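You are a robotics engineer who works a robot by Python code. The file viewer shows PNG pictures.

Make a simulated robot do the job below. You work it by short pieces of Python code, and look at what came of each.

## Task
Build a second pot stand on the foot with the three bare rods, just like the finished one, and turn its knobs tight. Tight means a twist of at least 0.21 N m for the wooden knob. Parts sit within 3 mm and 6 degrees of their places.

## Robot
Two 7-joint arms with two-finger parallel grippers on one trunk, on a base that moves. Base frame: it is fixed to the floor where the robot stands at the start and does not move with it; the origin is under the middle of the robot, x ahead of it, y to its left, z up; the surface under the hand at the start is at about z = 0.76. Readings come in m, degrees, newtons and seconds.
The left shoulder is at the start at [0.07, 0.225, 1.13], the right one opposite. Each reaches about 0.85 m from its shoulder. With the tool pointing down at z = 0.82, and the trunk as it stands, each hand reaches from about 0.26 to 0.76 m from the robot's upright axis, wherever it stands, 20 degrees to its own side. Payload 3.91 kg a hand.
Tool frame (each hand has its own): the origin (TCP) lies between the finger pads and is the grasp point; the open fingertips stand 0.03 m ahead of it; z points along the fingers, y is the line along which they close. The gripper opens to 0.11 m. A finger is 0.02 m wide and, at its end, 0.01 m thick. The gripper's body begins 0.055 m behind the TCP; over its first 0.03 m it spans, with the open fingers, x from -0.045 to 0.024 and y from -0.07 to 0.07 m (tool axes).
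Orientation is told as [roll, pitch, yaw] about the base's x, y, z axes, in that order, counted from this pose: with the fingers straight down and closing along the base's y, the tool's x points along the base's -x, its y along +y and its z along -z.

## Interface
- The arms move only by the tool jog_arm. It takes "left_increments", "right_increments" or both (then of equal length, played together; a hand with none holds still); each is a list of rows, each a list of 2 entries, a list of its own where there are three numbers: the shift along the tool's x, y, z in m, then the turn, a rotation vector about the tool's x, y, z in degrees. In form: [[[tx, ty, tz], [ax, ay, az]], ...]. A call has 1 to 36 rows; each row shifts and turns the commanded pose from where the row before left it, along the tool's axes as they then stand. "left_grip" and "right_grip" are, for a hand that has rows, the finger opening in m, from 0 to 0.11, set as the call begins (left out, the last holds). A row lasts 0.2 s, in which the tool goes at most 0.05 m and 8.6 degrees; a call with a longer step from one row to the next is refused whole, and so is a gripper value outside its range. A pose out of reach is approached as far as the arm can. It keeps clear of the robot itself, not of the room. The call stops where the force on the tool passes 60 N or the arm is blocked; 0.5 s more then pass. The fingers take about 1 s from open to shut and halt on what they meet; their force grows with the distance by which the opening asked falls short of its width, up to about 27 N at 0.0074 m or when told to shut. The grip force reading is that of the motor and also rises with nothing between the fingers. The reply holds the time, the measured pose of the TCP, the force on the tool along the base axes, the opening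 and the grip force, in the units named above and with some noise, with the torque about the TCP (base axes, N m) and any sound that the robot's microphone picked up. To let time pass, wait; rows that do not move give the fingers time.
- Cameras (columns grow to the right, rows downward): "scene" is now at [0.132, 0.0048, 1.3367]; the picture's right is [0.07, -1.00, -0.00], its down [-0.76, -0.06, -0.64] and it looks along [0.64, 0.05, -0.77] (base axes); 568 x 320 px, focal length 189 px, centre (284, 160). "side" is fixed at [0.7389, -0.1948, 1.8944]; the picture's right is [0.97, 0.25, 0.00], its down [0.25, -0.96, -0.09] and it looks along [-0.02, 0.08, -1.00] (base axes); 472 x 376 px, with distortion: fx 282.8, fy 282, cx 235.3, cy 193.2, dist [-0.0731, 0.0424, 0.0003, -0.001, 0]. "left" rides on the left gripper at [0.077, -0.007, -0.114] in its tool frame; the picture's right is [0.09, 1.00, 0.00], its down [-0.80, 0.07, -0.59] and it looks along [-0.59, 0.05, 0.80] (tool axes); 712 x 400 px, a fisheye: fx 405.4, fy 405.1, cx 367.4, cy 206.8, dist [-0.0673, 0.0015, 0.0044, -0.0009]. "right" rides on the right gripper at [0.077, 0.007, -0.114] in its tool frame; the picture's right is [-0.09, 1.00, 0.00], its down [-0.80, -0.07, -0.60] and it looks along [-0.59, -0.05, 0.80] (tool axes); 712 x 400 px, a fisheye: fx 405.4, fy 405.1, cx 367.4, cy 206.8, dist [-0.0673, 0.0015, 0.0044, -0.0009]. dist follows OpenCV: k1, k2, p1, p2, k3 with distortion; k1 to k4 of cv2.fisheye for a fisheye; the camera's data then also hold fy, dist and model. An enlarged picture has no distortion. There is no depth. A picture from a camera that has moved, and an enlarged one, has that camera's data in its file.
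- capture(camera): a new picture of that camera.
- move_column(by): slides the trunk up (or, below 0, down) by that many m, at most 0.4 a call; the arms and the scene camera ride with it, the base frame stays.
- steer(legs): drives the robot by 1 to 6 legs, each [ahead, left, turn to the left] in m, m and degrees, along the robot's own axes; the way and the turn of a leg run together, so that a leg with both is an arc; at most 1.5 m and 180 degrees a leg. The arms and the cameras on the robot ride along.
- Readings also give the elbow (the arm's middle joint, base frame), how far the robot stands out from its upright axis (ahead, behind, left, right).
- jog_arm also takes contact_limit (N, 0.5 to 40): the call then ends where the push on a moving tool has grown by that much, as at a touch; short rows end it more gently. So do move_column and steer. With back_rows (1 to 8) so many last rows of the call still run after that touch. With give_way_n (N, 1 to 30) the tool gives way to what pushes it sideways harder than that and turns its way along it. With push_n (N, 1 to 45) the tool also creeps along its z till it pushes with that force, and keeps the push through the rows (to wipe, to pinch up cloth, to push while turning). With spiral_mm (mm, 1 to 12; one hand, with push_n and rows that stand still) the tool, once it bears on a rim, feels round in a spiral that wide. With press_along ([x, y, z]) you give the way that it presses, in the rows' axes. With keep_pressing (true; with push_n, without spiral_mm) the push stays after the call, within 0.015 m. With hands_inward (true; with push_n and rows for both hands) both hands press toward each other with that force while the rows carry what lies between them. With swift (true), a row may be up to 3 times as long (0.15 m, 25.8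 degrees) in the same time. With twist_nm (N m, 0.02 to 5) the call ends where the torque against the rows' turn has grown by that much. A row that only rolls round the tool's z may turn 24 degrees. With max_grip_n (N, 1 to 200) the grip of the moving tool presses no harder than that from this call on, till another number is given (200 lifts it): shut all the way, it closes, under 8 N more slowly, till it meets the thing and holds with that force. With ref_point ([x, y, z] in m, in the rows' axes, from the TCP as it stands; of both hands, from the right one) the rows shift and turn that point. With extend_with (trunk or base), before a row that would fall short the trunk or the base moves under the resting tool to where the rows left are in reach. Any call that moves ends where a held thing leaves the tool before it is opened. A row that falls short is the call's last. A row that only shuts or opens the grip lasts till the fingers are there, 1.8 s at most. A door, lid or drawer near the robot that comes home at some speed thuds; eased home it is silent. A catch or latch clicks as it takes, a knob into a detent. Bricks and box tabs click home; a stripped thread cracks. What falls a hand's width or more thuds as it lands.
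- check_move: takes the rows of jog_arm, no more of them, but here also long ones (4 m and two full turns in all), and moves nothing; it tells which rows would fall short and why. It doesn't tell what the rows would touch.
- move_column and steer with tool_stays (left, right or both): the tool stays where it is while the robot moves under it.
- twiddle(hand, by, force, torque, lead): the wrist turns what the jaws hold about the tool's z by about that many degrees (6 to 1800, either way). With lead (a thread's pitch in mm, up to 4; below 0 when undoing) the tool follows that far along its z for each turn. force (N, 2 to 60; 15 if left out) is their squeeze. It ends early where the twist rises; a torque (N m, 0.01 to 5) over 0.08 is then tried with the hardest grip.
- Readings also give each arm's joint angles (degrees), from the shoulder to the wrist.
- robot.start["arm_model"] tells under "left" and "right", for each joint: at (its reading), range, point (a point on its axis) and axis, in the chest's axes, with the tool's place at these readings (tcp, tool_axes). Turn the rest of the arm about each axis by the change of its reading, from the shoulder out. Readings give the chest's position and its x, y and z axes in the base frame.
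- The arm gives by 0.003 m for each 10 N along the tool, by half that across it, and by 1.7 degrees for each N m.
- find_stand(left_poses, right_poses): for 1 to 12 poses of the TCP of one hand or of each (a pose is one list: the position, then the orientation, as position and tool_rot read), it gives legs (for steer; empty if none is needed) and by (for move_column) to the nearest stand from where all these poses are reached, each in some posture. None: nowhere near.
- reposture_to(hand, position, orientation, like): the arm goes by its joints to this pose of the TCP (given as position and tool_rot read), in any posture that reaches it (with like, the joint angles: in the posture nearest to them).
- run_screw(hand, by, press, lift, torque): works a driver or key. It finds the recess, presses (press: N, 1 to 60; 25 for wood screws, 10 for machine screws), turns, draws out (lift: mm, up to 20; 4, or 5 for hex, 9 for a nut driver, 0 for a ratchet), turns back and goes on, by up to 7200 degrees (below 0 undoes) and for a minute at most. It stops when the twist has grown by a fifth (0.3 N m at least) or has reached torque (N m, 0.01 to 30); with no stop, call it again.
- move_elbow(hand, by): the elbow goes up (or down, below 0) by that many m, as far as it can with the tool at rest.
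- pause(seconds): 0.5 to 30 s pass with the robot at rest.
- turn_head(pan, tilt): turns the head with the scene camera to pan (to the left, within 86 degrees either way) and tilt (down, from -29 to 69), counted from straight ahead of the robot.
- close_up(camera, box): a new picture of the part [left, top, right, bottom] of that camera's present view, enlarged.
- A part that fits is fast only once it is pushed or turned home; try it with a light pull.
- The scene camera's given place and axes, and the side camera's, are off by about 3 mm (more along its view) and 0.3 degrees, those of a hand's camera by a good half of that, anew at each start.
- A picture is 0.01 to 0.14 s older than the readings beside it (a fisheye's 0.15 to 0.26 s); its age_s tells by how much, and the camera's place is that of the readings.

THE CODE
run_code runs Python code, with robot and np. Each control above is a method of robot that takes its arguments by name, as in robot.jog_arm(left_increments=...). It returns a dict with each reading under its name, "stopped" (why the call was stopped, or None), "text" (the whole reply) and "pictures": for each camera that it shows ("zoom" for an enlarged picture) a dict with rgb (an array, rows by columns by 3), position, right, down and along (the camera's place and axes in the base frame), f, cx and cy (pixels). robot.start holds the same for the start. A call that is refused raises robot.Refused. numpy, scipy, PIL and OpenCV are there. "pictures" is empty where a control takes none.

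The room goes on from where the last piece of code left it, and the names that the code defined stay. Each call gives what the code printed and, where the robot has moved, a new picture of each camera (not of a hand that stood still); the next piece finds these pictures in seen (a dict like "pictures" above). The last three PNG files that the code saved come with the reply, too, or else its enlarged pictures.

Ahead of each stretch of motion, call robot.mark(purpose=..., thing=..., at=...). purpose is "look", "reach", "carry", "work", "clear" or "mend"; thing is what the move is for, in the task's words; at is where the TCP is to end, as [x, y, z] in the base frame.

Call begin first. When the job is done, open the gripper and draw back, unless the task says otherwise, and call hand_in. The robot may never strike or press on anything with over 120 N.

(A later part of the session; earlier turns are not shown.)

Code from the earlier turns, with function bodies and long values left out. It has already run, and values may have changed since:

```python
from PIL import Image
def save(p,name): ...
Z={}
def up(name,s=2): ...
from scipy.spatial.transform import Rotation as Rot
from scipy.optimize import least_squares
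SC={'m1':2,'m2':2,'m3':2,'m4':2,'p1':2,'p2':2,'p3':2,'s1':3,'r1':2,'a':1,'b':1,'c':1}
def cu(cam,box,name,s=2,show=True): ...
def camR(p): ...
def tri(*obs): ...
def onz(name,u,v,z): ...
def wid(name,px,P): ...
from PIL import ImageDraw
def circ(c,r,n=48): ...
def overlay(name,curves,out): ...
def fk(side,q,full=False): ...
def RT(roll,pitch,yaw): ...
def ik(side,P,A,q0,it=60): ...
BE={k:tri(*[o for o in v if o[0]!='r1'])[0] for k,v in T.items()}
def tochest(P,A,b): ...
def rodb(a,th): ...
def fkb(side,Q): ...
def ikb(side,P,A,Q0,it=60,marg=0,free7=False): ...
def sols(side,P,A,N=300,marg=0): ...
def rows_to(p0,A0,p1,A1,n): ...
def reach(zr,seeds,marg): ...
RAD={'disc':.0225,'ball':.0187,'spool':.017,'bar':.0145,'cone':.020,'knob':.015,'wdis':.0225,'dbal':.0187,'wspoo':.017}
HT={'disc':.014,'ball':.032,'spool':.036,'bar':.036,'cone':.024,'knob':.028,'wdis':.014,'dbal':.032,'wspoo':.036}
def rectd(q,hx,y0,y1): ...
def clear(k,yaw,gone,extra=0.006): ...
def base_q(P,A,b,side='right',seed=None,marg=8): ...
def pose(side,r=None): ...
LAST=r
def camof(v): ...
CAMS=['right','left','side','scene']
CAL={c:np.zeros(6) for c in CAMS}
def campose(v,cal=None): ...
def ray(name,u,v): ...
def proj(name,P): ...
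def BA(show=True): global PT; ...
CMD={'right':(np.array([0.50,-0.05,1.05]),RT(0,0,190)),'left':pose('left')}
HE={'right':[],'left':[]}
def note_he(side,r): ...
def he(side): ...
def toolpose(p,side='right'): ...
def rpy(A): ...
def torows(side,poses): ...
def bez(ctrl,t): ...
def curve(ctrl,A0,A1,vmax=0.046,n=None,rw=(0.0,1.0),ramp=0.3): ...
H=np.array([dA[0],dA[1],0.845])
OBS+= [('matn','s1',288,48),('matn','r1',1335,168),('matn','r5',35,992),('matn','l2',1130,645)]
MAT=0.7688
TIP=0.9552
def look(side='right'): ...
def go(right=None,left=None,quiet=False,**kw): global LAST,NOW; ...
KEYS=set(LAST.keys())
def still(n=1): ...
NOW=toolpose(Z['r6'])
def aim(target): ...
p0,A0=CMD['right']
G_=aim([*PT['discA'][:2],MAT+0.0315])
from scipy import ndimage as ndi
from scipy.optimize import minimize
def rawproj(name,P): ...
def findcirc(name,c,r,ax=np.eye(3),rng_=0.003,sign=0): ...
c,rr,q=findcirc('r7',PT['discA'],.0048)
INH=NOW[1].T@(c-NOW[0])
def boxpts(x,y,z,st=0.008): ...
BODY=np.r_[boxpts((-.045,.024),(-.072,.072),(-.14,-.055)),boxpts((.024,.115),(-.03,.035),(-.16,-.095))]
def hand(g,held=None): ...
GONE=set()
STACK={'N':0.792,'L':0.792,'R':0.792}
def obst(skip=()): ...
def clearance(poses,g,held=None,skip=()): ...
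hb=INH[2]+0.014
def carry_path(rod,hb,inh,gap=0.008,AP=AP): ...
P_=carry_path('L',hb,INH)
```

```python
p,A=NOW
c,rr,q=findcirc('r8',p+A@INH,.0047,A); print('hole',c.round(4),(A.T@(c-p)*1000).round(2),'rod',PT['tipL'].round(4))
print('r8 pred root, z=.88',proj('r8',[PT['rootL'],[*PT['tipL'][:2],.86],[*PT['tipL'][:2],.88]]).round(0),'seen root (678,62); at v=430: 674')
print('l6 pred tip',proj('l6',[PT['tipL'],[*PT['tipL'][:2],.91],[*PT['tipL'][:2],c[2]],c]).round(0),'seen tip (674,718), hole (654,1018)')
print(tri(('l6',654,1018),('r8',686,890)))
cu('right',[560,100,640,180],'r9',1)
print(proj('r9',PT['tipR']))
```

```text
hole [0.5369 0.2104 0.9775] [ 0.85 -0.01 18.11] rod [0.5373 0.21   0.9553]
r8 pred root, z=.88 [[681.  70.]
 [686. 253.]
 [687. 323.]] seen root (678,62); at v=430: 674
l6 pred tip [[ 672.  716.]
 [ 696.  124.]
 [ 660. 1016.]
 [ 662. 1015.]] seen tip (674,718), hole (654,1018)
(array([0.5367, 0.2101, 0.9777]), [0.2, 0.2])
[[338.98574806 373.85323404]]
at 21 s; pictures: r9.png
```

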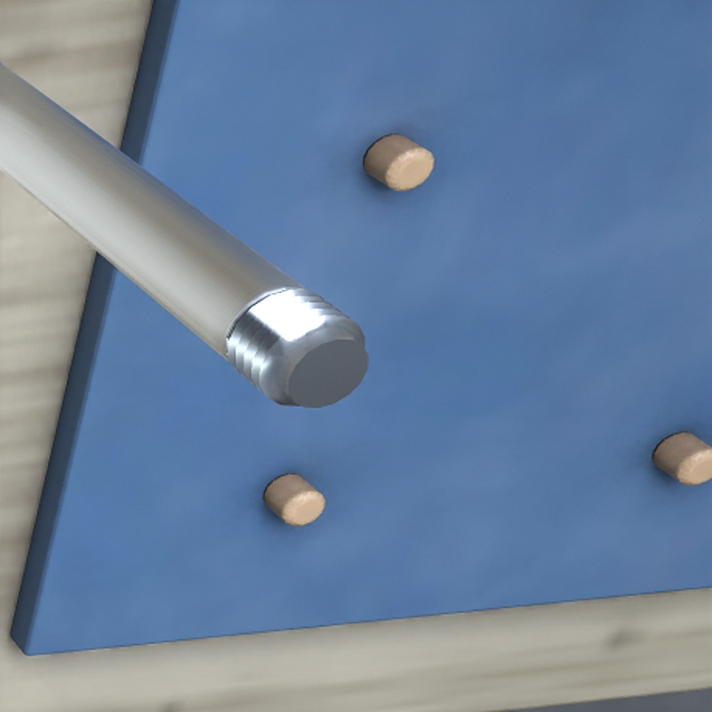

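```python
def thread_path(corr,zend,hb,slow=0.0016):
    p0,A0=CMD['right']; zc=TIP+hb; xy=p0[:2]+np.array(corr)
    zs=[]; z=p0[2]
    while z>zend+1e-6:
        dz=z-zc
        st=0.004 if dz>0.0045 else (slow if dz>-0.003 else (0.003 if dz>-0.006 else 0.005))
        z=max(zend,z-st); zs.append(z)
    return [(np.array([*xy,z]),A0) for z in zs]
P_=thread_path([0,0.0007],0.905,hb); print(len(P_))
r=go(P_,contact_limit=4)
print(r['text'])
cu('right',[270,70,470,270],'r10',1); cu('left',[360,90,480,210],'l7',1)
```

```text
23
t 27.2 right err [ 1.5 -0.9 -0.1] pos [0.5379 0.2097 0.9049] [  -0.02   -0.11 -169.94] F [1.6, 0.0, 0.1] gap 0.0445 10.1 q [  91.   -7. -121.   60.  -62.   16.    4.]
time: 27.2
left_position: [0.3185, 0.3422, 1.0004]
left_tool_rot: [0.1, -44.1, -44.9]
left_contact_force: [0.6, -0.7, -0.9]
left_wrist_torque: [0.0, 0.02, -0.02]
left_finger_gap: 0.11
left_grip_force: 0.0
left_joint angles: [114.3, 85.8, -133.9, 111.8, -43.2, 29.3, 41.6]
left_elbow: [-0.0783, 0.3758, 1.302]
right_position: [0.5357, 0.21, 0.9052]
right_tool_rot: [0.0, -0.2, -169.9]
right_contact_force: [1.6, 0.0, 0.1]
right_wrist_torque: [0.0, -0.06, 0.03]
right_finger_gap: 0.0445
right_grip_force: 10.1
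right_joint angles: [90.7, -7.1, -121.4, 59.5, -62.3, 15.9, 4.2]
right_elbow: [0.521, -0.0587, 1.2914]
right joints allow a turn about the tool's z of: [190.0, -200.0]
trunk travel left (down, up): [-0.791, 0.149]
robot x, y, heading: [0.1239, -0.1204, 33.7]
stands out: [0.622, 0.265, 0.592, 0.284]
chest position: [0.1262, -0.1144, 1.2987]
chest axes: [[0.8309, 0.5564, -0.0042], [-0.5564, 0.8309, -0.0022], [0.0023, 0.0042, 1.0]]
head pan, tilt: [4.2, 49.8]
at 27 s; pictures: scene, right, side, r10.png, l7.png
```

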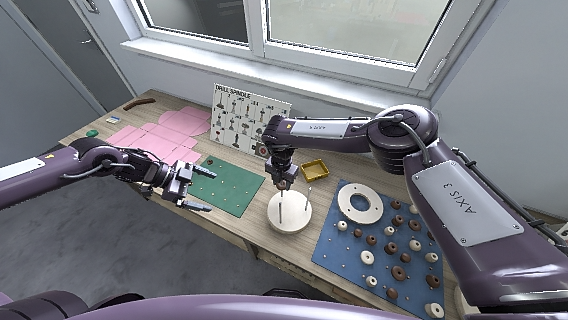

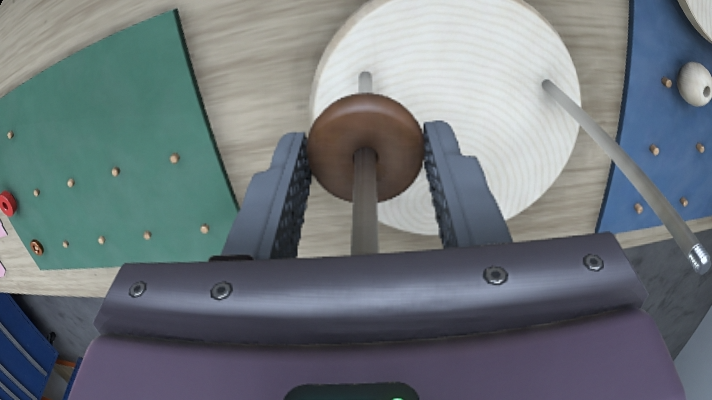

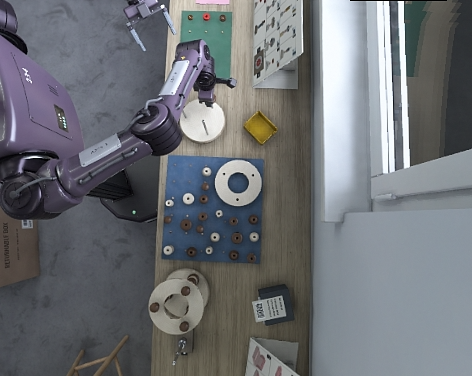

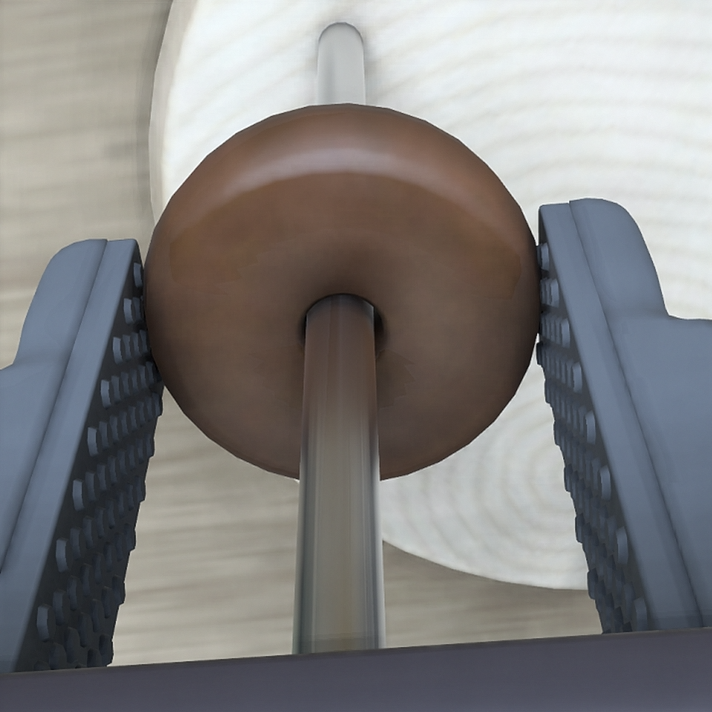

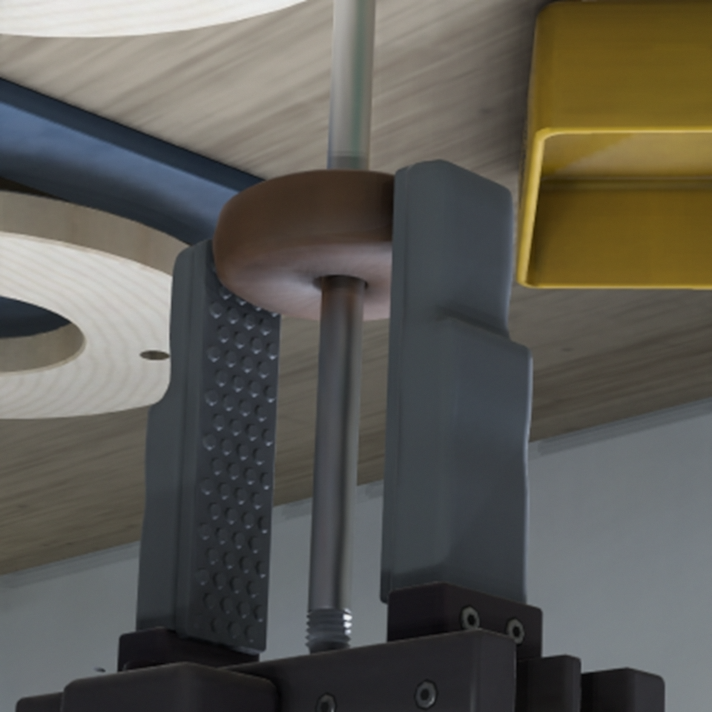

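```python
cu('right',[640,200,712,300],'r11',1)
robot.mark(purpose='clear',thing='dark disc bead, let it slide down the rod',at=[float(x) for x in CMD['right'][0]])
CM10=CMD['right']
r=go(still(),right_grip=0.058)
STACK['L']=0.806
HEF={s:he(s) for s in HE}; print(HEF['right'][0],HEF['left'][0])
STATE={}
def setnom(name,side,cmd,state):
    p=Z[name]; t,R=HEF[side]; Rc=cmd[1]@R
    p=dict(p); p['position']=cmd[0]+cmd[1]@t; p['right'],p['down'],p['along']=Rc.T; Z[name]=p; STATE[name]=state
A190=RT(0,0,190)
for nm in ('r4','r5'): setnom(nm,'right',(np.array([.5,-.05,1.05]),A190),'a')
setnom('r6','right',(H if np.ndim(H)==1 else None,A190),'b'); setnom('r7','right',(G_,A190),'c')
HOV=(CM10[0]+[0,-.0007,0],A190); HOV[0][2]=TIP+.008+hb
for nm in ('r8','r9'): setnom(nm,'right',HOV,'d')
for nm in ('r10','r11'): setnom(nm,'right',CM10,'e')
for nm,s in (('l3','b'),('l4','b'),('l5','c'),('l6','d'),('l7','e')): setnom(nm,'left',CMD['left'],s)
_cu=cu
def cu(cam,box,name,s=2,show=True):
    _cu(cam,box,name,s,show)
    if cam in CMD: setnom(name,cam,CMD[cam],LAST['time'])
    return Z[name]
cu('right',[290,20,450,180],'r12',1); cu('left',[370,10,470,110],'l8',1)
```

```text
t 27.9 right err [ 0.9 -1.1  0.3] pos [0.5372 0.2095 0.9053] [   0.04   -0.15 -169.93] F [-0.3, -0.4, 0.4] gap 0.0588 0.0 q [  91.   -7. -121.   60.  -62.   16.    4.]
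  > left_mean force : [-0.02, -0.25, 0.32]
  > right_mean force : [0.55, 0.12, -0.18]
[ 0.07648179  0.00682052 -0.11410263] [ 0.07630592 -0.00727943 -0.11474915]
at 28 s; pictures: scene, right, side, r11.png, r12.png, l8.png
```

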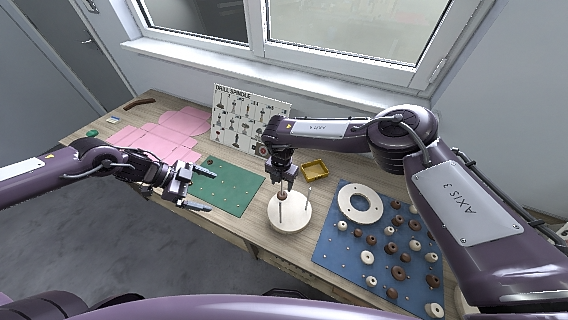

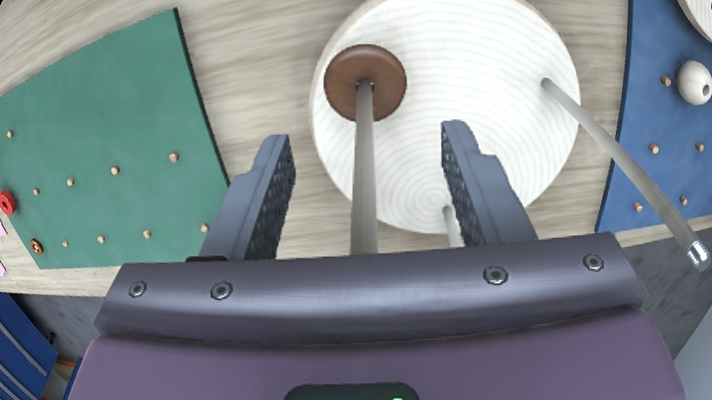

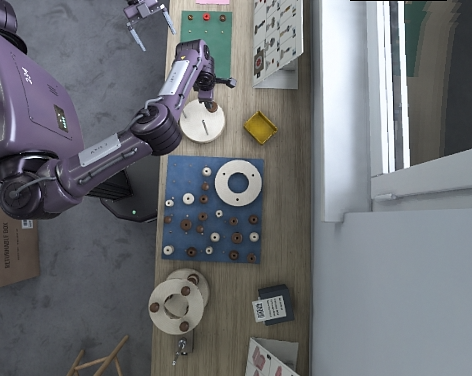

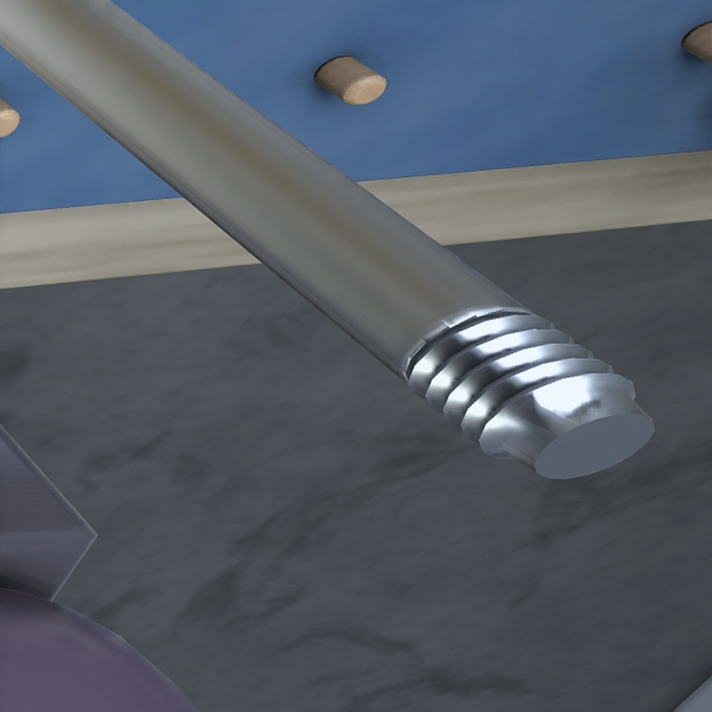

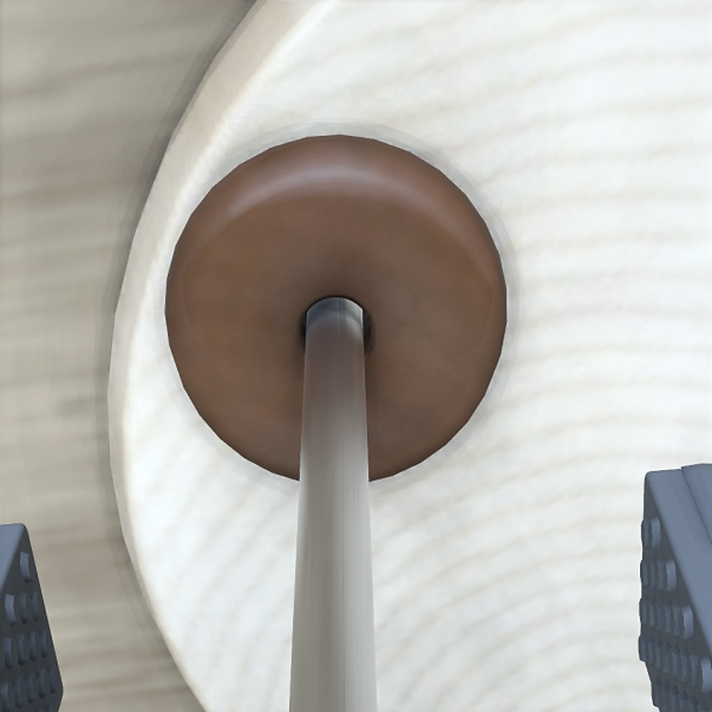

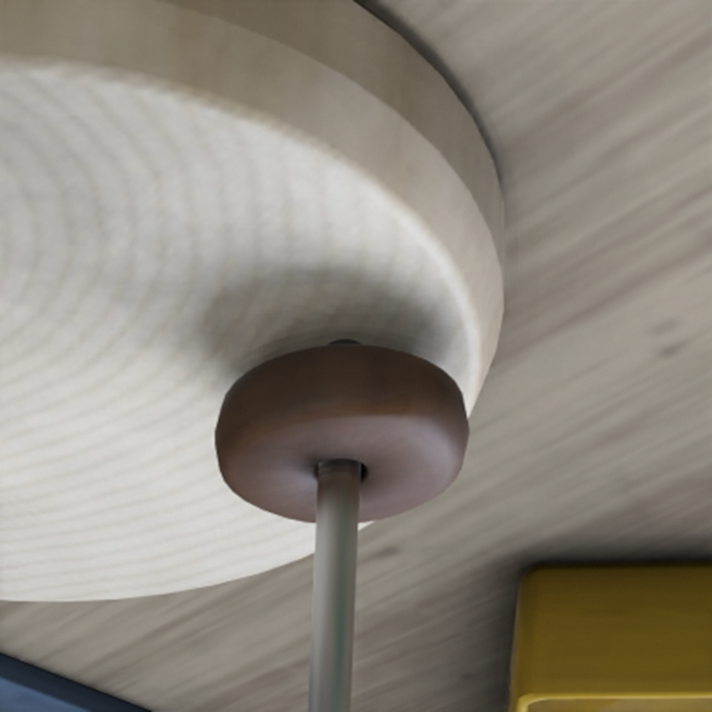

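```python
OBS+=[('discA','r7',685,702),('tipR','r9',327,373),('tipR','r11',594,446),('rootL','r8',678,62),('rootL','r10',341,45),('tipL','l6',674,718)]
OBS+=[('pg1','r7',535,65),('pg1','r6',492,283),('pg1','r5',96,735),('pg1','l4',967,535),('pg1','r1',1197,533),('pg2','r7',686,1062),('pg2','r6',628,1232),('pg2','r5',118,912),('pg2','l4',592,407),('pg2','r1',1201,332),('pg2','r9',300,504),('pg1','r9',405,169)]
def BA(show=True):
    global PT
    ks=sorted({o[0] for o in OBS}); ks=[k for k in ks if sum(o[0]==k for o in OBS)>1]; ob=[o for o in OBS if o[0] in ks]
    X0=np.array([tri(*[o[1:] for o in ob if o[0]==k])[0] for k in ks])
    key=lambda v:(camof(v),str(STATE.get(v,'raw')))+tuple(np.round(Z[v]['position'],4))
    st=sorted({key(o[1]) for o in ob}); 
    R_=np.array([camR(Z[o[1]]) for o in ob]); O_=np.array([Z[o[1]]['position'] for o in ob])
    D_=np.array([[(o[2]/SC[o[1]]-Z[o[1]]['cx'])/Z[o[1]]['f'],(o[3]/SC[o[1]]-Z[o[1]]['cy'])/Z[o[1]]['f'],1] for o in ob]); D_/=np.linalg.norm(D_,axis=1)[:,None]
    ci=np.array([CAMS.index(camof(o[1])) for o in ob]); si=np.array([st.index(key(o[1])) for o in ob]); ki=np.array([ks.index(o[0]) for o in ob])
    pri=np.array([[.002]*3+[.003]*3]*2+[[.003,.003,.006]+[.005]*3]*2)
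    spri=np.array([[.0007]*3+[.002]*3 if (s[1]=='raw' or s[0]=='left') else [.0003]*3+[.0012]*3 for s in st])
    def res(x,raw=False):
        C=x[:24].reshape(4,6); S=x[24:24+6*len(st)].reshape(-1,6); X=x[24+6*len(st):].reshape(-1,3)
        c=C[ci]+S[si]; o=O_+np.einsum('nij,nj->ni',R_,c[:,:3]); d=np.einsum('nij,nj->ni',R_,Rot.from_rotvec(c[:,3:]).apply(D_))
        w=X[ki]-o; L=(w*d).sum(1); e=w-L[:,None]*d
        if raw: return np.linalg.norm(e,axis=1)
        ex=[(X[ks.index('tip'+k)]-X[ks.index('root'+k)])[:2]/.0002 for k in 'NLR']+[[(X[ks.index('tip'+k),2]-X[ks.index('tipR'),2])/.0001 for k in 'NL']]
        return np.r_[(e/(0.0001+0.0004*L[:,None])).ravel(),(C/pri).ravel(),(S/spri).ravel(),np.ravel(ex)]
    s=least_squares(res,np.r_[np.zeros(24+6*len(st)),X0.ravel()],x_scale=1e-3)
    for i,c in enumerate(CAMS): CAL[c]=s.x[6*i:6*i+6]
    PT.update(dict(zip(ks,s.x[24+6*len(st):].reshape(-1,3)))); e=res(s.x,True)
    cov=np.linalg.inv(s.jac.T@s.jac); sd=np.sqrt(np.diag(cov))
    print('rms mm',np.sqrt((e**2).mean())*1000,[(ob[i][:2],round(e[i]*1000,2)) for i in np.argsort(-e)[:4]])
    for i,c in enumerate(CAMS[:2]): print(c,(CAL[c][:3]*1000).round(2),np.degrees(CAL[c][3:]).round(2),'sd',(sd[6*i:6*i+3]*1000).round(2))
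    for i,k in enumerate(st):
        if k[1]!='raw': x=s.x[24+6*i:30+6*i]; print(k[:2],(x[:3]*1000).round(2),np.degrees(x[3:]).round(2))
    for j,k in enumerate(ks):
        if show or k[:3] in('tip','mat','dis'): print(k,PT[k].round(4),(sd[24+6*len(st)+3*j:][:3]*1000).round(2))
BA(False)
c,_,_=findcirc('r7',PT['discA'],.0047); print('in hand',(A190.T@(c-G_)*1000).round(2), 'bore at e', CM10[0]+A190@(A190.T@(c-G_)))
```

```text
rms mm 0.3151761657909424 [(('rootN', 'r3'), np.float64(1.01)), (('dball', 'l3'), np.float64(0.87)), (('coneC', 'l3'), np.float64(0.87)), (('matc', 's1'), np.float64(0.83))]
right [0.14 0.13 1.75] [-0.11  0.16  0.06] sd [0.43 0.64 0.88]
left [-1.04  0.45  2.43] [-0.16  0.08 -0.05] sd [0.6  0.91 0.87]
('left', 'b') [-0.18 -0.18  0.48] [-0.08  0.03 -0.  ]
('left', 'd') [-0.06  0.1   0.01] [-0.02 -0.01  0.  ]
('right', 'a') [0.11 0.27 0.26] [-0.09  0.02  0.01]
('right', 'b') [ 0.03 -0.54 -0.13] [0.1  0.   0.01]
('right', 'c') [-0.32  0.12  0.09] [-0.   -0.04 -0.02]
('right', 'd') [-0.05  0.07 -0.15] [-0.08  0.09 -0.01]
('right', 'e') [ 0.23  0.04 -0.02] [-0.01  0.05  0.01]
discA [ 0.4806 -0.0501  0.7832] [0.36 0.39 1.03]
discB [ 0.5593 -0.2739  0.7834] [0.46 0.49 1.16]
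discC [ 0.7665 -0.2737  0.7846] [0.61 0.59 1.26]
matc [ 0.4979 -0.4287  0.7698] [0.62 0.72 1.43]
matn [ 0.4121 -0.0199  0.769 ] [0.4  0.44 1.04]
tipL [0.5383 0.2102 0.9555] [0.38 0.46 0.99]
tipN [0.4454 0.1435 0.9555] [0.36 0.44 0.99]
tipR [0.5497 0.0965 0.9555] [0.34 0.4  0.99]
in hand [ 1.42  0.33 17.26] bore at e [0.53782328 0.2105794  0.88774474]
at 28 s; pictures: none, as the robot has not moved
```

```python
MAT=0.7692; TIP=0.9555
BIAS=np.zeros(2)
def reach_path(G,A1,up=0.0):
    p0,A0=CMD['right']; d=G-p0; d[2]=0
    top=TIP+0.03+0.02
    ctrl=[p0,[*p0[:2],top+.03],[*p0[:2],top+.07+up],p0*[1,1,0]+0.55*d+[0,0,top+.06+up],[*G[:2],G[2]+.15],[*G[:2],G[2]+.10],G]
    return curve(ctrl,A0,A1,rw=(0.18,0.8),ramp=0.33)
GZ={'disc':.0015,'ball':.008,'spool':.022,'bar':.009,'cone':.001,'knob':.012}
def plan_pick(k,yaw,extra=0.012,up=0.0):
    ty=k[:-1]; G=np.array([*(PT[k][:2]),MAT+0.03+GZ[ty]]); g=2*RAD[ty]+extra
    P=reach_path(G,RT(0,0,yaw),up); cl=clearance(P,g,None,skip=(k,)); t=robot.check_move(right_increments=torows('right',P))['text']
    print(k,len(P),cl,t); return P,g,cl,t
RAD['disc']=.023
P_,g,cl,t=plan_pick('discB',135)
print(np.array([p for p,A in P_]).round(3))
```

```text
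discB 20 [('rodL', 6), ('spoolA', 12), ('knobB', 17), ('knobA', 29)] every row is in reach
[[ 0.536  0.211  0.91 ]
 [ 0.536  0.211  0.926]
 [ 0.536  0.209  0.952]
 [ 0.537  0.202  0.984]
 [ 0.538  0.177  1.015]
 [ 0.54   0.137  1.03 ]
 [ 0.542  0.092  1.035]
 [ 0.544  0.046  1.032]
 [ 0.546  0.001  1.025]
 [ 0.548 -0.043  1.015]
 [ 0.55  -0.086  1.002]
 [ 0.552 -0.129  0.986]
 [ 0.554 -0.169  0.966]
 [ 0.556 -0.208  0.942]
 [ 0.558 -0.24   0.912]
 [ 0.559 -0.262  0.879]
 [ 0.559 -0.272  0.847]
 [ 0.559 -0.274  0.822]
 [ 0.559 -0.274  0.806]
 [ 0.559 -0.274  0.801]]
at 28 s; pictures: scene, side
```

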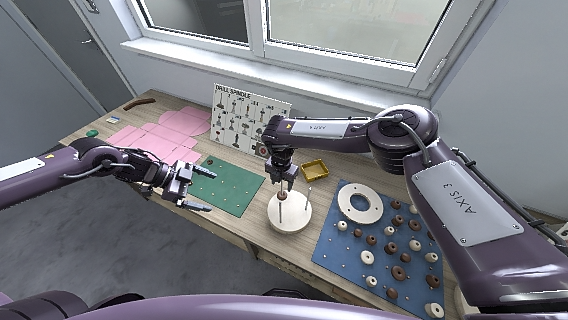

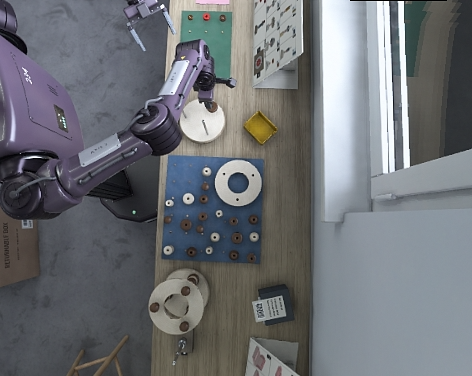

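```python
NAME={'disc':'dark disc bead','ball':'light ball bead','spool':'dark spool bead','bar':'light barrel bead','cone':'dark cone bead','knob':'wooden knob'}
RN={'L':'far-left rod','R':'far-right rod','N':'near rod'}
def fl(v): return [round(float(x),4) for x in v]
def sheet(items,out):
    ims=[]
    for nm,curves in items:
        im=Image.fromarray(np.asarray(Z[nm]['rgb']).astype(np.uint8)); d=ImageDraw.Draw(im)
        for c,col in curves: d.line([tuple(x) for x in rawproj(nm,c)],fill=col,width=1)
        if camof(nm)=='left': im=im.rotate(180)
        ims.append(np.array(im.resize((int(im.width*712/im.height),712))))
    Image.fromarray(np.hstack(ims)).save(out)
def do_pick(k,P,g,grip=12):
    global INH,hb,HELD
    ty=k[:-1]
    robot.mark(purpose='reach',thing=NAME[ty]+' on the mat',at=fl(P[-1][0]))
    r=go(P,right_grip=g)
    if r['stopped']: return False
    r=go(still(),right_grip=0.0,max_grip_n=grip)
    if r['stopped']: return False
    HELD=k; GONE.add(k); p,A=CMD['right']
    cu('right',[270,70,470,270],'rp',1,False)
    c,rr,q=findcirc('rp',np.array([*PT[k][:2],MAT+HT[ty]]),.0047)
    INH=A.T@(c-p); hb=INH[2]+HT[ty]; print('in hand',(INH*1000).round(2),round(rr*1000,2),round(q,2))
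    return True
do_pick('discB',P_,g)
cu('left',[280,0,460,180],'lp',1,False)
p,A=CMD['right']; sheet([('rp',[(circ(p+A@INH,.0047),'lime')]),('lp',[])],'v.png')
```

```text
t 32.9 right err [ 1.4 -0.6  0.3] pos [ 0.5607 -0.2745  0.801 ] [ -0.15  -0.28 135.07] F [0.0, 0.3, -0.2] gap 0.0588 0.1 q [  76.   81. -126.  112.  -42.  -19.   12.]
t 34.4 right err [ 1.9  0.3 -0.7] pos [ 0.5612 -0.2736  0.8   ] [  0.2   -0.15 134.92] F [0.2, -0.7, 0.1] gap 0.0447 10.5 q [  75.   81. -126.  112.  -43.  -19.   13.]
  > left_mean force : [-0.22, 0.05, -0.04]
  > right_mean force : [-0.09, 0.26, 0.34]
in hand [-0.75  0.36 17.5 ] 4.7 0.63
at 34 s; pictures: scene, right, side, v.png
```

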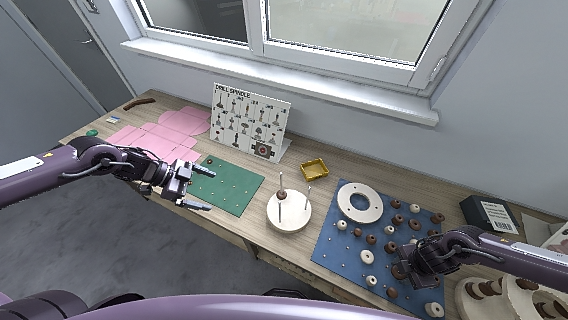

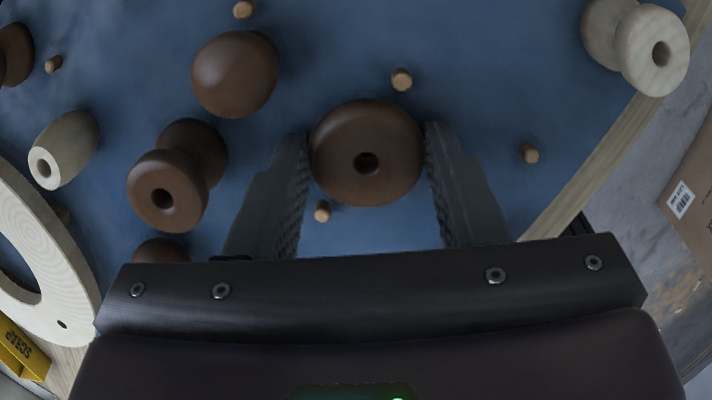

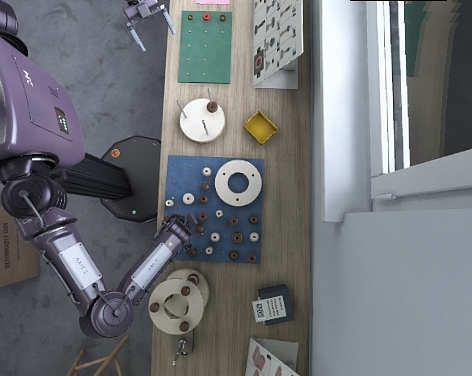

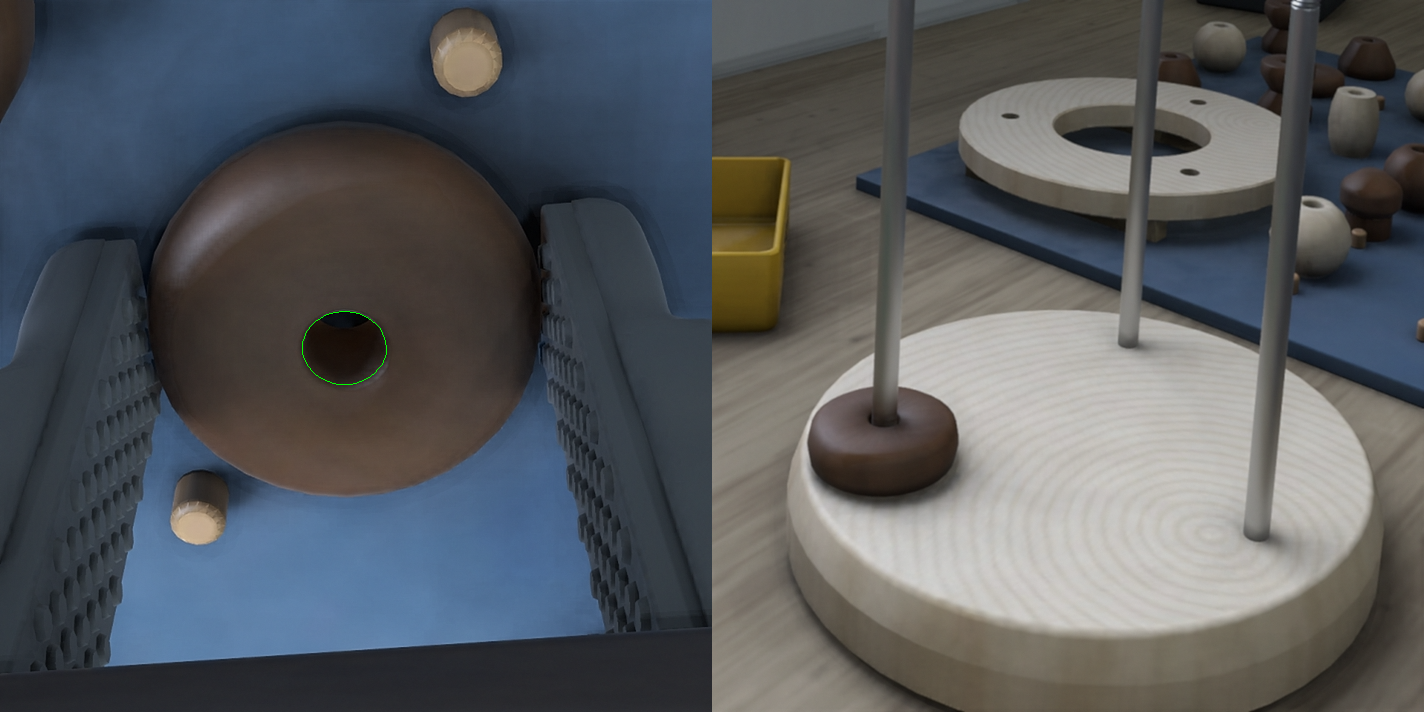

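```python
RB={k:np.array([0.0,0.0003]) for k in 'NLR'}   # learned offset of the aim for each rod
def carry_path(rod,hb,inh,gap=0.008,AP=AP):
    p0,A0=CMD['right']; E=np.array([*(PT['tip'+rod][:2]+RB[rod]),TIP+gap+hb])-AP@[inh[0],inh[1],0]
    d=E-p0; d[2]=0; h=E[2]-p0[2]
    return curve([p0,p0+[0,0,.11],p0+[0,0,h*.85],p0+0.45*d+[0,0,h+.04],E-0.15*d+[0,0,.035],E+[0,0,.025],E],A0,AP,rw=(0.2,0.92),ramp=0.36)
def do_carry(rod):
    ty=HELD[:-1]; P=carry_path(rod,hb,INH); cl=clearance(P,2*RAD[ty],(RAD[ty],hb-HT[ty],hb)); t=robot.check_move(right_increments=torows('right',P))['text']
    print(len(P),cl,t)
    if t!='every row is in reach' or cl[0][1]<4: print('NOT RUN'); return False
    robot.mark(purpose='carry',thing=NAME[ty]+' onto the '+RN[rod],at=fl([*P[-1][0][:2],zend(rod)]))
    return not go(P)['stopped']
def zend(rod): return max(TIP-0.0505,STACK[rod]+hb+0.0015)
def fishpix(side,P):
    p=seen0[side]; t,R=HEF[side]; c=CMD[side]; q=(c[1]@R).T@(np.array(P)-c[0]-c[1]@t)
    th=np.arctan2(np.hypot(q[0],q[1]),q[2]); k=p['dist']; td=th*(1+k[0]*th**2+k[1]*th**4+k[2]*th**6+k[3]*th**8); h=np.hypot(q[0],q[1])
    return p['cx']+p['f']*td*q[0]/h,p['cy']+p['fy']*td*q[1]/h
seen0=robot.start['pictures']
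def cuat(side,P,half,name):
    u,v=fishpix(side,P); u=int(np.clip(u,half,712-half)); v=int(np.clip(v,half,400-half)); return cu(side,[u-half,v-half,u+half,v+half],name,1,False)
def strip(name,c,zs,half):
    o=campose(name)[0]; w=np.array(c[:2])-o[:2]; w/=np.linalg.norm(w); u=np.array([-w[1],w[0],0])
    ss=np.arange(-half,half+1e-9,0.00005); P=np.array([c[0],c[1],0])+ss[None,:,None]*u+np.array(zs)[:,None,None]*[0,0,1]
    uv=rawproj(name,P.reshape(-1,3)); im=np.log(np.asarray(Z[name]['rgb']).astype(float)+8)
    S=np.stack([ndi.map_coordinates(im[...,k],[uv[:,1]-.5,uv[:,0]-.5],order=1,mode='nearest') for k in range(3)],-1).reshape(len(zs),len(ss),3)
    return ss,np.linalg.norm(ndi.gaussian_filter1d(S,3,axis=1,order=1),axis=2),u
def symcen(name,c,zs,r0,r1,rg=0.0025,perrow=False):
    ss,g,u=strip(name,c,zs,r1+rg+.001); g=np.sqrt(g); m=len(ss)//2; best=[]
    ri=np.arange(int(r0/.00005),int(r1/.00005)+1)
    for i in range(-int(rg/.00005),int(rg/.00005)+1):
        v=g[:,m+i-ri]*g[:,m+i+ri]
        if perrow: best.append((v.max(1).mean(),i*.00005,np.median(ri[v.argmax(1)])*.00005))
        else: v=v.mean(0); best.append((v.max(),i*.00005,ri[v.argmax()]*.00005))
    b=max(best); return b[1],b[2],u
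def hover_measure(rod):
    ty=HELD[:-1]; p,A=CMD['right']; T_=PT['tip'+rod]
    cu('right',[270,30,470,230],'rh',1,False); cuat('left',[*T_[:2],TIP+.008],48,'lh')
    c,rr,q=findcirc('rh',p+A@INH,.0047,A,0.002); zb=p[2]-hb
    o=campose('rh')[0]; hd=np.linalg.norm(o[:2]-T_[:2]); zw=zb+{'disc':.007,'ball':.016,'spool':.004,'bar':.010,'cone':.003}[ty]
    zv=o[2]-(o[2]-zw)*hd/(hd-RAD[ty]-.003); z1=min(zv-.002,TIP-.011); z0=max(z1-.025,STACK[rod]+.004)
    cv=[(circ(c,.0047),'lime')]
    if z1-z0>.003:
        s1,r1,u1=symcen('rh',T_,np.linspace(z0,z1,25),.0036,.0042); d1=(T_+s1*u1-c)@u1
        cv+=[(np.array([[*(T_+(s1+e*r1)*u1)[:2],z] for z in (z0,z1)]),'red') for e in (1,-1)]
    else: d1=None; r1=0; w=T_[:2]-o[:2]; w/=np.linalg.norm(w); u1=np.array([-w[1],w[0],0])
    s2,r2,u2=symcen('lh',T_,np.linspace(TIP-.028,TIP-.011,25),.0036,.0042)
    cl=[(np.array([[*(T_+(s2+e*r2)*u2)[:2],z] for z in (TIP-.028,TIP+.05)]),'red') for e in (1,-1)]
    if ty in('disc','cone'):
        cb,_,_=findcirc('lh',c,.0047,np.array([u2,[-u2[1]*1,u2[0]*1,0],[0,0,1]]).T,0.0025) if False else (None,0,0)
        best=max((holescore('lh',c+u2*a+[0,0,b]),a,b) for a in np.arange(-.0025,.0026,.0001) for b in np.arange(-.002,.0021,.0002))
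        cb=c+u2*best[1]+[0,0,best[2]]; cl.append((circ(cb,.0047),'lime')); r3=0
    else:
        zr={'ball':(.002,.006),'spool':(.002,.010),'bar':(.001,.007)}[ty]; rr_={'ball':(.010,.018),'spool':(.011,.0185),'bar':(.009,.0145)}[ty]
        s3,r3,_=symcen('lh',c,np.linspace(zb+zr[0],zb+zr[1],20),*rr_,perrow=True); cb=c+s3*u2
        cl+=[(np.array([[*(cb+e*r3*u2)[:2],z] for z in (zb+zr[0],zb+zr[1])]),'lime') for e in (1,-1,0)]
    d2=(T_+s2*u2-cb)@u2
    W=[(u2[:2]/.0002,d2/.0002),(np.array([1,0])/.0007,0),(np.array([0,1])/.0007,0)]
    if d1 is not None: W.append((u1[:2]/.0002,d1/.0002))
    d=np.linalg.lstsq(np.array([w[0] for w in W]),np.array([w[1] for w in W]),rcond=None)[0]
    print('in hand now',(A.T@(c-p)*1000).round(2),'right d',None if d1 is None else round(d1*1000,2),u1.round(2),'left d',round(d2*1000,2),u2.round(2),'rod seen left',round(s2*1000,2),'r',np.round([r1*1e3,r2*1e3,r3*1e3],2),'-> shift',(d*1000).round(2))
    sheet([('rh',cv),('lh',cl)],'v.png'); return d
_HS={}
def holescore(name,c):
    if _HS.get('id') is not Z[name]['rgb']: _HS['id']=Z[name]['rgb']; _HS['g']=ndi.gaussian_filter(np.log(np.asarray(Z[name]['rgb']).astype(float).mean(2)+8),0.8)
    f=lambda P:ndi.map_coordinates(_HS['g'],(rawproj(name,P)-.5)[:,::-1].T,order=1,mode='nearest').mean()
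    return f(np.r_[circ(c,.0056,24),circ(c,.0066,24)])-f(np.r_[circ(c,.004,24),circ(c,.0025,24)])
if do_carry('N'): D=hover_measure('N')
```

```text
17 [('rodN', 8), ('knobB', 17), ('spoolA', 18), ('knobA', 30)] every row is in reach
t 38.6 right err [1.2 0.2 1.5] pos [0.4473 0.1444 0.9965] [  -0.01    0.07 -169.96] F [-0.8, 0.2, -0.5] gap 0.0447 9.4 q [ 104.    4. -112.   96.  -68.   11.   26.]
in hand now [-0.61  0.37 17.5 ] right d 1.36 [ 0.09 -1.    0.  ] left d -0.76 [0.79 0.62 0.  ] rod seen left 0.15 r [3.8  3.85 0.  ] -> shift [ 0.04 -1.26]
at 39 s; pictures: scene, right, side, v.png
```

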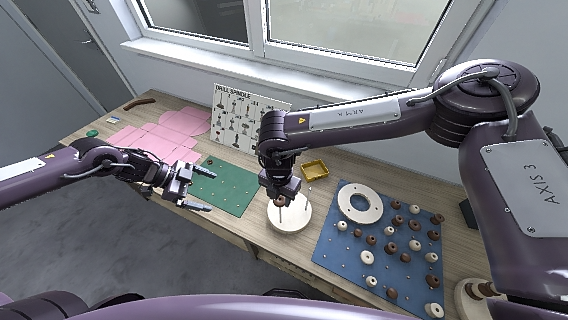

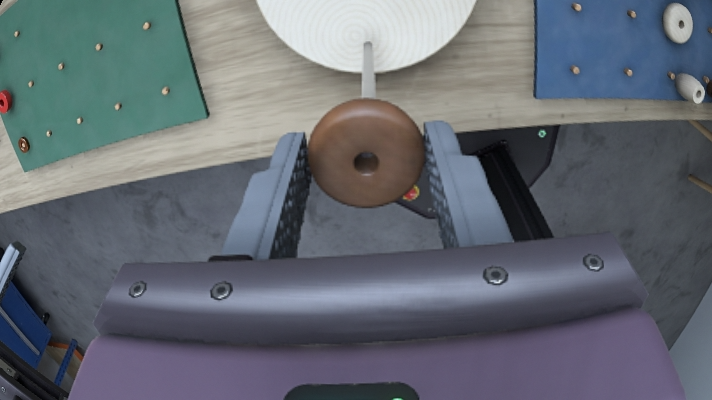

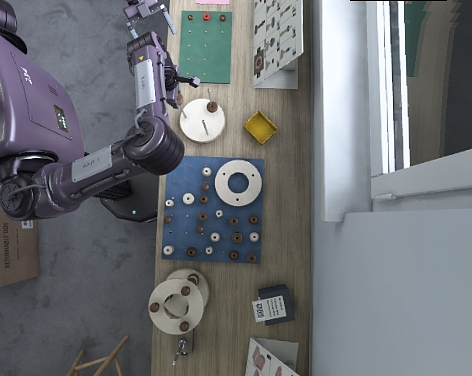

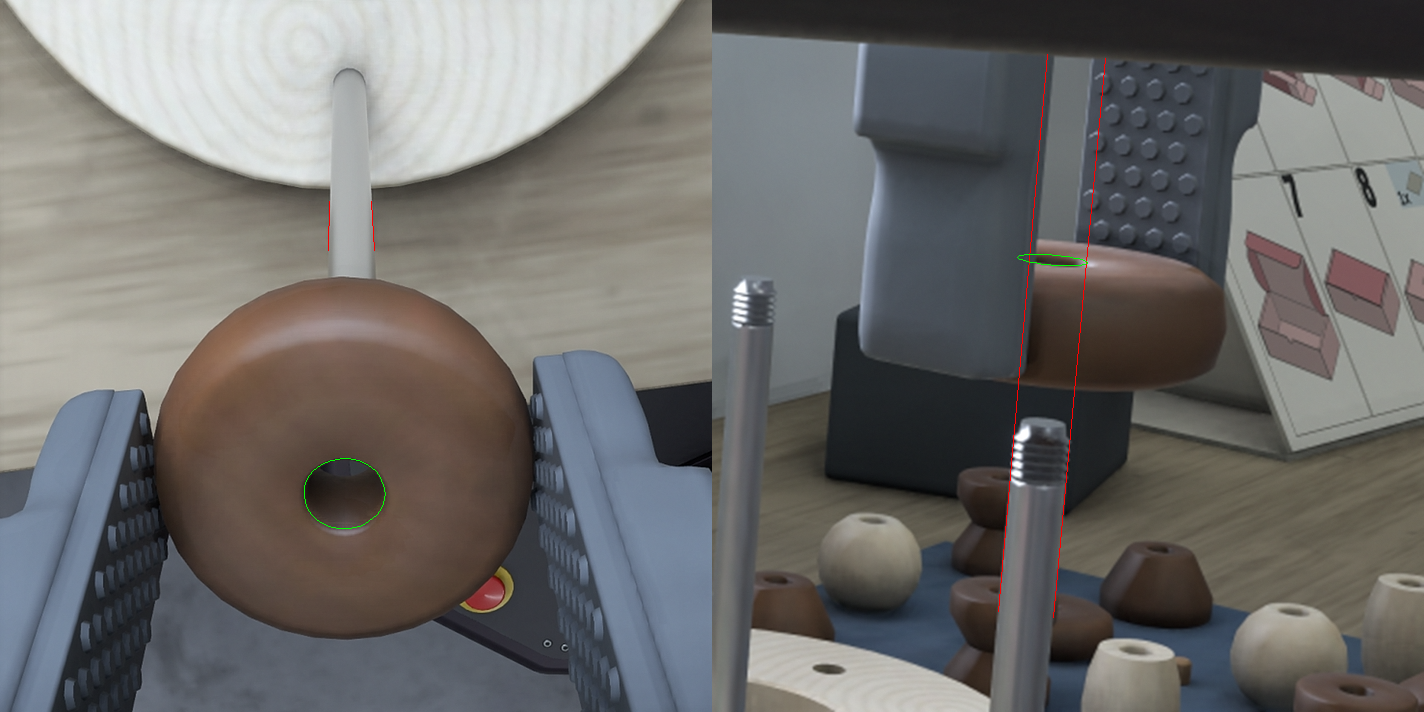

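```python
def edge1(name,c,zs,R,sg,rg=0.0025):
    ss,g,u=strip(name,c,zs,R+rg+.001); g=np.sqrt(g).mean(0); m=(np.abs(ss-sg*R)<=rg); i=np.argmax(g*m); return ss[i],u
p,A=CMD['right']; T_=PT['tipN']; zb=p[2]-hb
for z0 in (.004,.006,.007,.008,.009):
    print(z0,edge1('lh',T_,np.linspace(zb+z0-.0007,zb+z0+.0007,8),.023,-1)[0])
c=p+A@INH
print('outline in right cam',findcirc('rh',c-[0,0,.007],.023,A,.001))
print(symcen('rh',c,np.linspace(zb+.006,zb+.008,5),.0215,.0245))
# rod root in the right camera
print(proj('rh',PT['rootN']),onz('rh',350,84,PT['rootN'][2])-PT['rootN'])
```

```text
0.004 -0.022549999999999886
0.006 -0.022949999999999898
0.007 -0.0229999999999999
0.008 -0.022899999999999896
0.009 -0.02269999999999989
outline in right cam (array([0.44576973, 0.14347175, 0.9705    ]), np.float64(0.02295292185952735), np.float64(0.34578534889467244))
(0.0001, np.float64(0.0229), array([ 0.08922974, -0.99601107,  0.        ]))
[[342.91780978  87.87256834]] [ 0.00098432 -0.00155749  0.        ]
at 39 s; pictures: none, as the robot has not moved
```

```python
RW={'disc':(.02295,.007),'cone':(.0200,.003)}
def hover_measure(rod):
    ty=HELD[:-1]; p,A=CMD['right']; T_=PT['tip'+rod]
    cu('right',[270,30,470,230],'rh',1,False); cuat('left',[*T_[:2],TIP+.008],48,'lh')
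    c,rr,q=findcirc('rh',p+A@INH,.0047,A,0.002); zb=p[2]-hb
    o=campose('rh')[0]; hd=np.linalg.norm(o[:2]-T_[:2]); zw=zb+{'disc':.007,'ball':.012,'spool':.003,'bar':.006,'cone':.003}[ty]
    zv=o[2]-(o[2]-zw)*hd/(hd-RAD[ty]-.002); z1=min(zv-.002,TIP-.011); z0=max(z1-.025,STACK[rod]+.004)
    cv=[(circ(c,.0047),'lime')]
    if z1-z0>.003:
        s1,r1,u1=symcen('rh',T_,np.linspace(z0,z1,25),.0036,.0042,.003); d1=(T_+s1*u1-c)@u1
        cv+=[(np.array([[*(T_+(s1+e*r1)*u1)[:2],z] for z in (z0,z1)]),'red') for e in (1,-1)]
    else: d1=None; r1=0; w=T_[:2]-o[:2]; w/=np.linalg.norm(w); u1=np.array([-w[1],w[0],0])
    s2,r2,u2=symcen('lh',T_,np.linspace(TIP-.028,TIP-.011,25),.0036,.0042)
    cl=[(np.array([[*(T_+(s2+e*r2)*u2)[:2],z] for z in (TIP-.028,TIP+.05)]),'red') for e in (1,-1)]
    if ty in RW:
        r3,zz=RW[ty]; zr=(zz-.001,zz+.001); e,_=edge1('lh',T_,np.linspace(zb+zr[0],zb+zr[1],10),r3,-1,.003); cb=T_+(e+r3)*u2
    else:
        zr={'ball':(.002,.006),'spool':(.002,.010),'bar':(.001,.007)}[ty]; rr_={'ball':(.010,.018),'spool':(.011,.0185),'bar':(.009,.0145)}[ty]
        s3,r3,_=symcen('lh',T_,np.linspace(zb+zr[0],zb+zr[1],20),*rr_,perrow=True); cb=T_+s3*u2
    cl+=[(np.array([[*(cb+e*r3*u2)[:2],z] for z in (zb+zr[0]-.002,zb+zr[1]+.002)]),'lime') for e in (1,-1,0)]
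    d2=(T_+s2*u2-cb)@u2
    W=[(u2[:2]/.0002,d2/.0002),(np.array([1,0])/.001,0),(np.array([0,1])/.001,0)]
    if d1 is not None: W.append((u1[:2]/.0002,d1/.0002))
    d=np.linalg.lstsq(np.array([w[0] for w in W]),np.array([w[1] for w in W]),rcond=None)[0]
    print('in hand now',(A.T@(c-p)*1000).round(2),'right d',None if d1 is None else round(d1*1000,2),'left d',round(d2*1000,2),'rod seen left',round(s2*1000,2),'r',np.round([r1*1e3,r2*1e3,r3*1e3],2),'-> shift',(d*1000).round(2))
    sheet([('rh',cv),('lh',cl)],'v.png'); return d
def do_thread(rod,d,release=True,g=None):
    ty=HELD[:-1]; P=thread_path(d,zend(rod),hb)
    r=go(P,contact_limit=4)
    cu('right',[270,70,470,270],'rt',1,False); cuat('left',[*PT['tip'+rod][:2],P[-1][0][2]-hb+.02],60,'lt'); sheet([('rt',[]),('lt',[])],'t.png')
    if r['stopped']: return False
    if release:
        robot.mark(purpose='clear',thing=NAME[ty]+', let it slide home',at=fl(P[-1][0]))
        r=go(still(),right_grip=g or 2*RAD[ty]+.012); STACK[rod]+=HT[ty]
    return not r['stopped']
D=hover_measure('N'); RB['N']=RB['N']+0.7*D
do_thread('N',D)
```

```text
in hand now [-0.6   0.38 17.5 ] right d 1.35 left d 0.2 rod seen left 0.15 r [ 3.8   3.85 22.95] -> shift [ 1.12 -1.17]
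t 41.2 right err [ 0.2 -0.6 68.6] pos [0.4474 0.1424 0.9736] [  -0.19   -0.08 -169.89] F [-2.9, 2.6, 0.1] gap 0.0447 10.2 q [ 101.    4. -113.   96.  -66.    9.   25.]
STOPPED stopped in row 10 (right hand): the force on the tool changed by as much as was asked; the commanded pose now lies on the row's line, as far along as the tool got
  > stopped in row 10 (right hand) : the force on the tool changed by as much as was asked; the commanded pose now lies on the row's line, as far along as the tool got
at 41 s; pictures: scene, right, side, v.png, t.png
```

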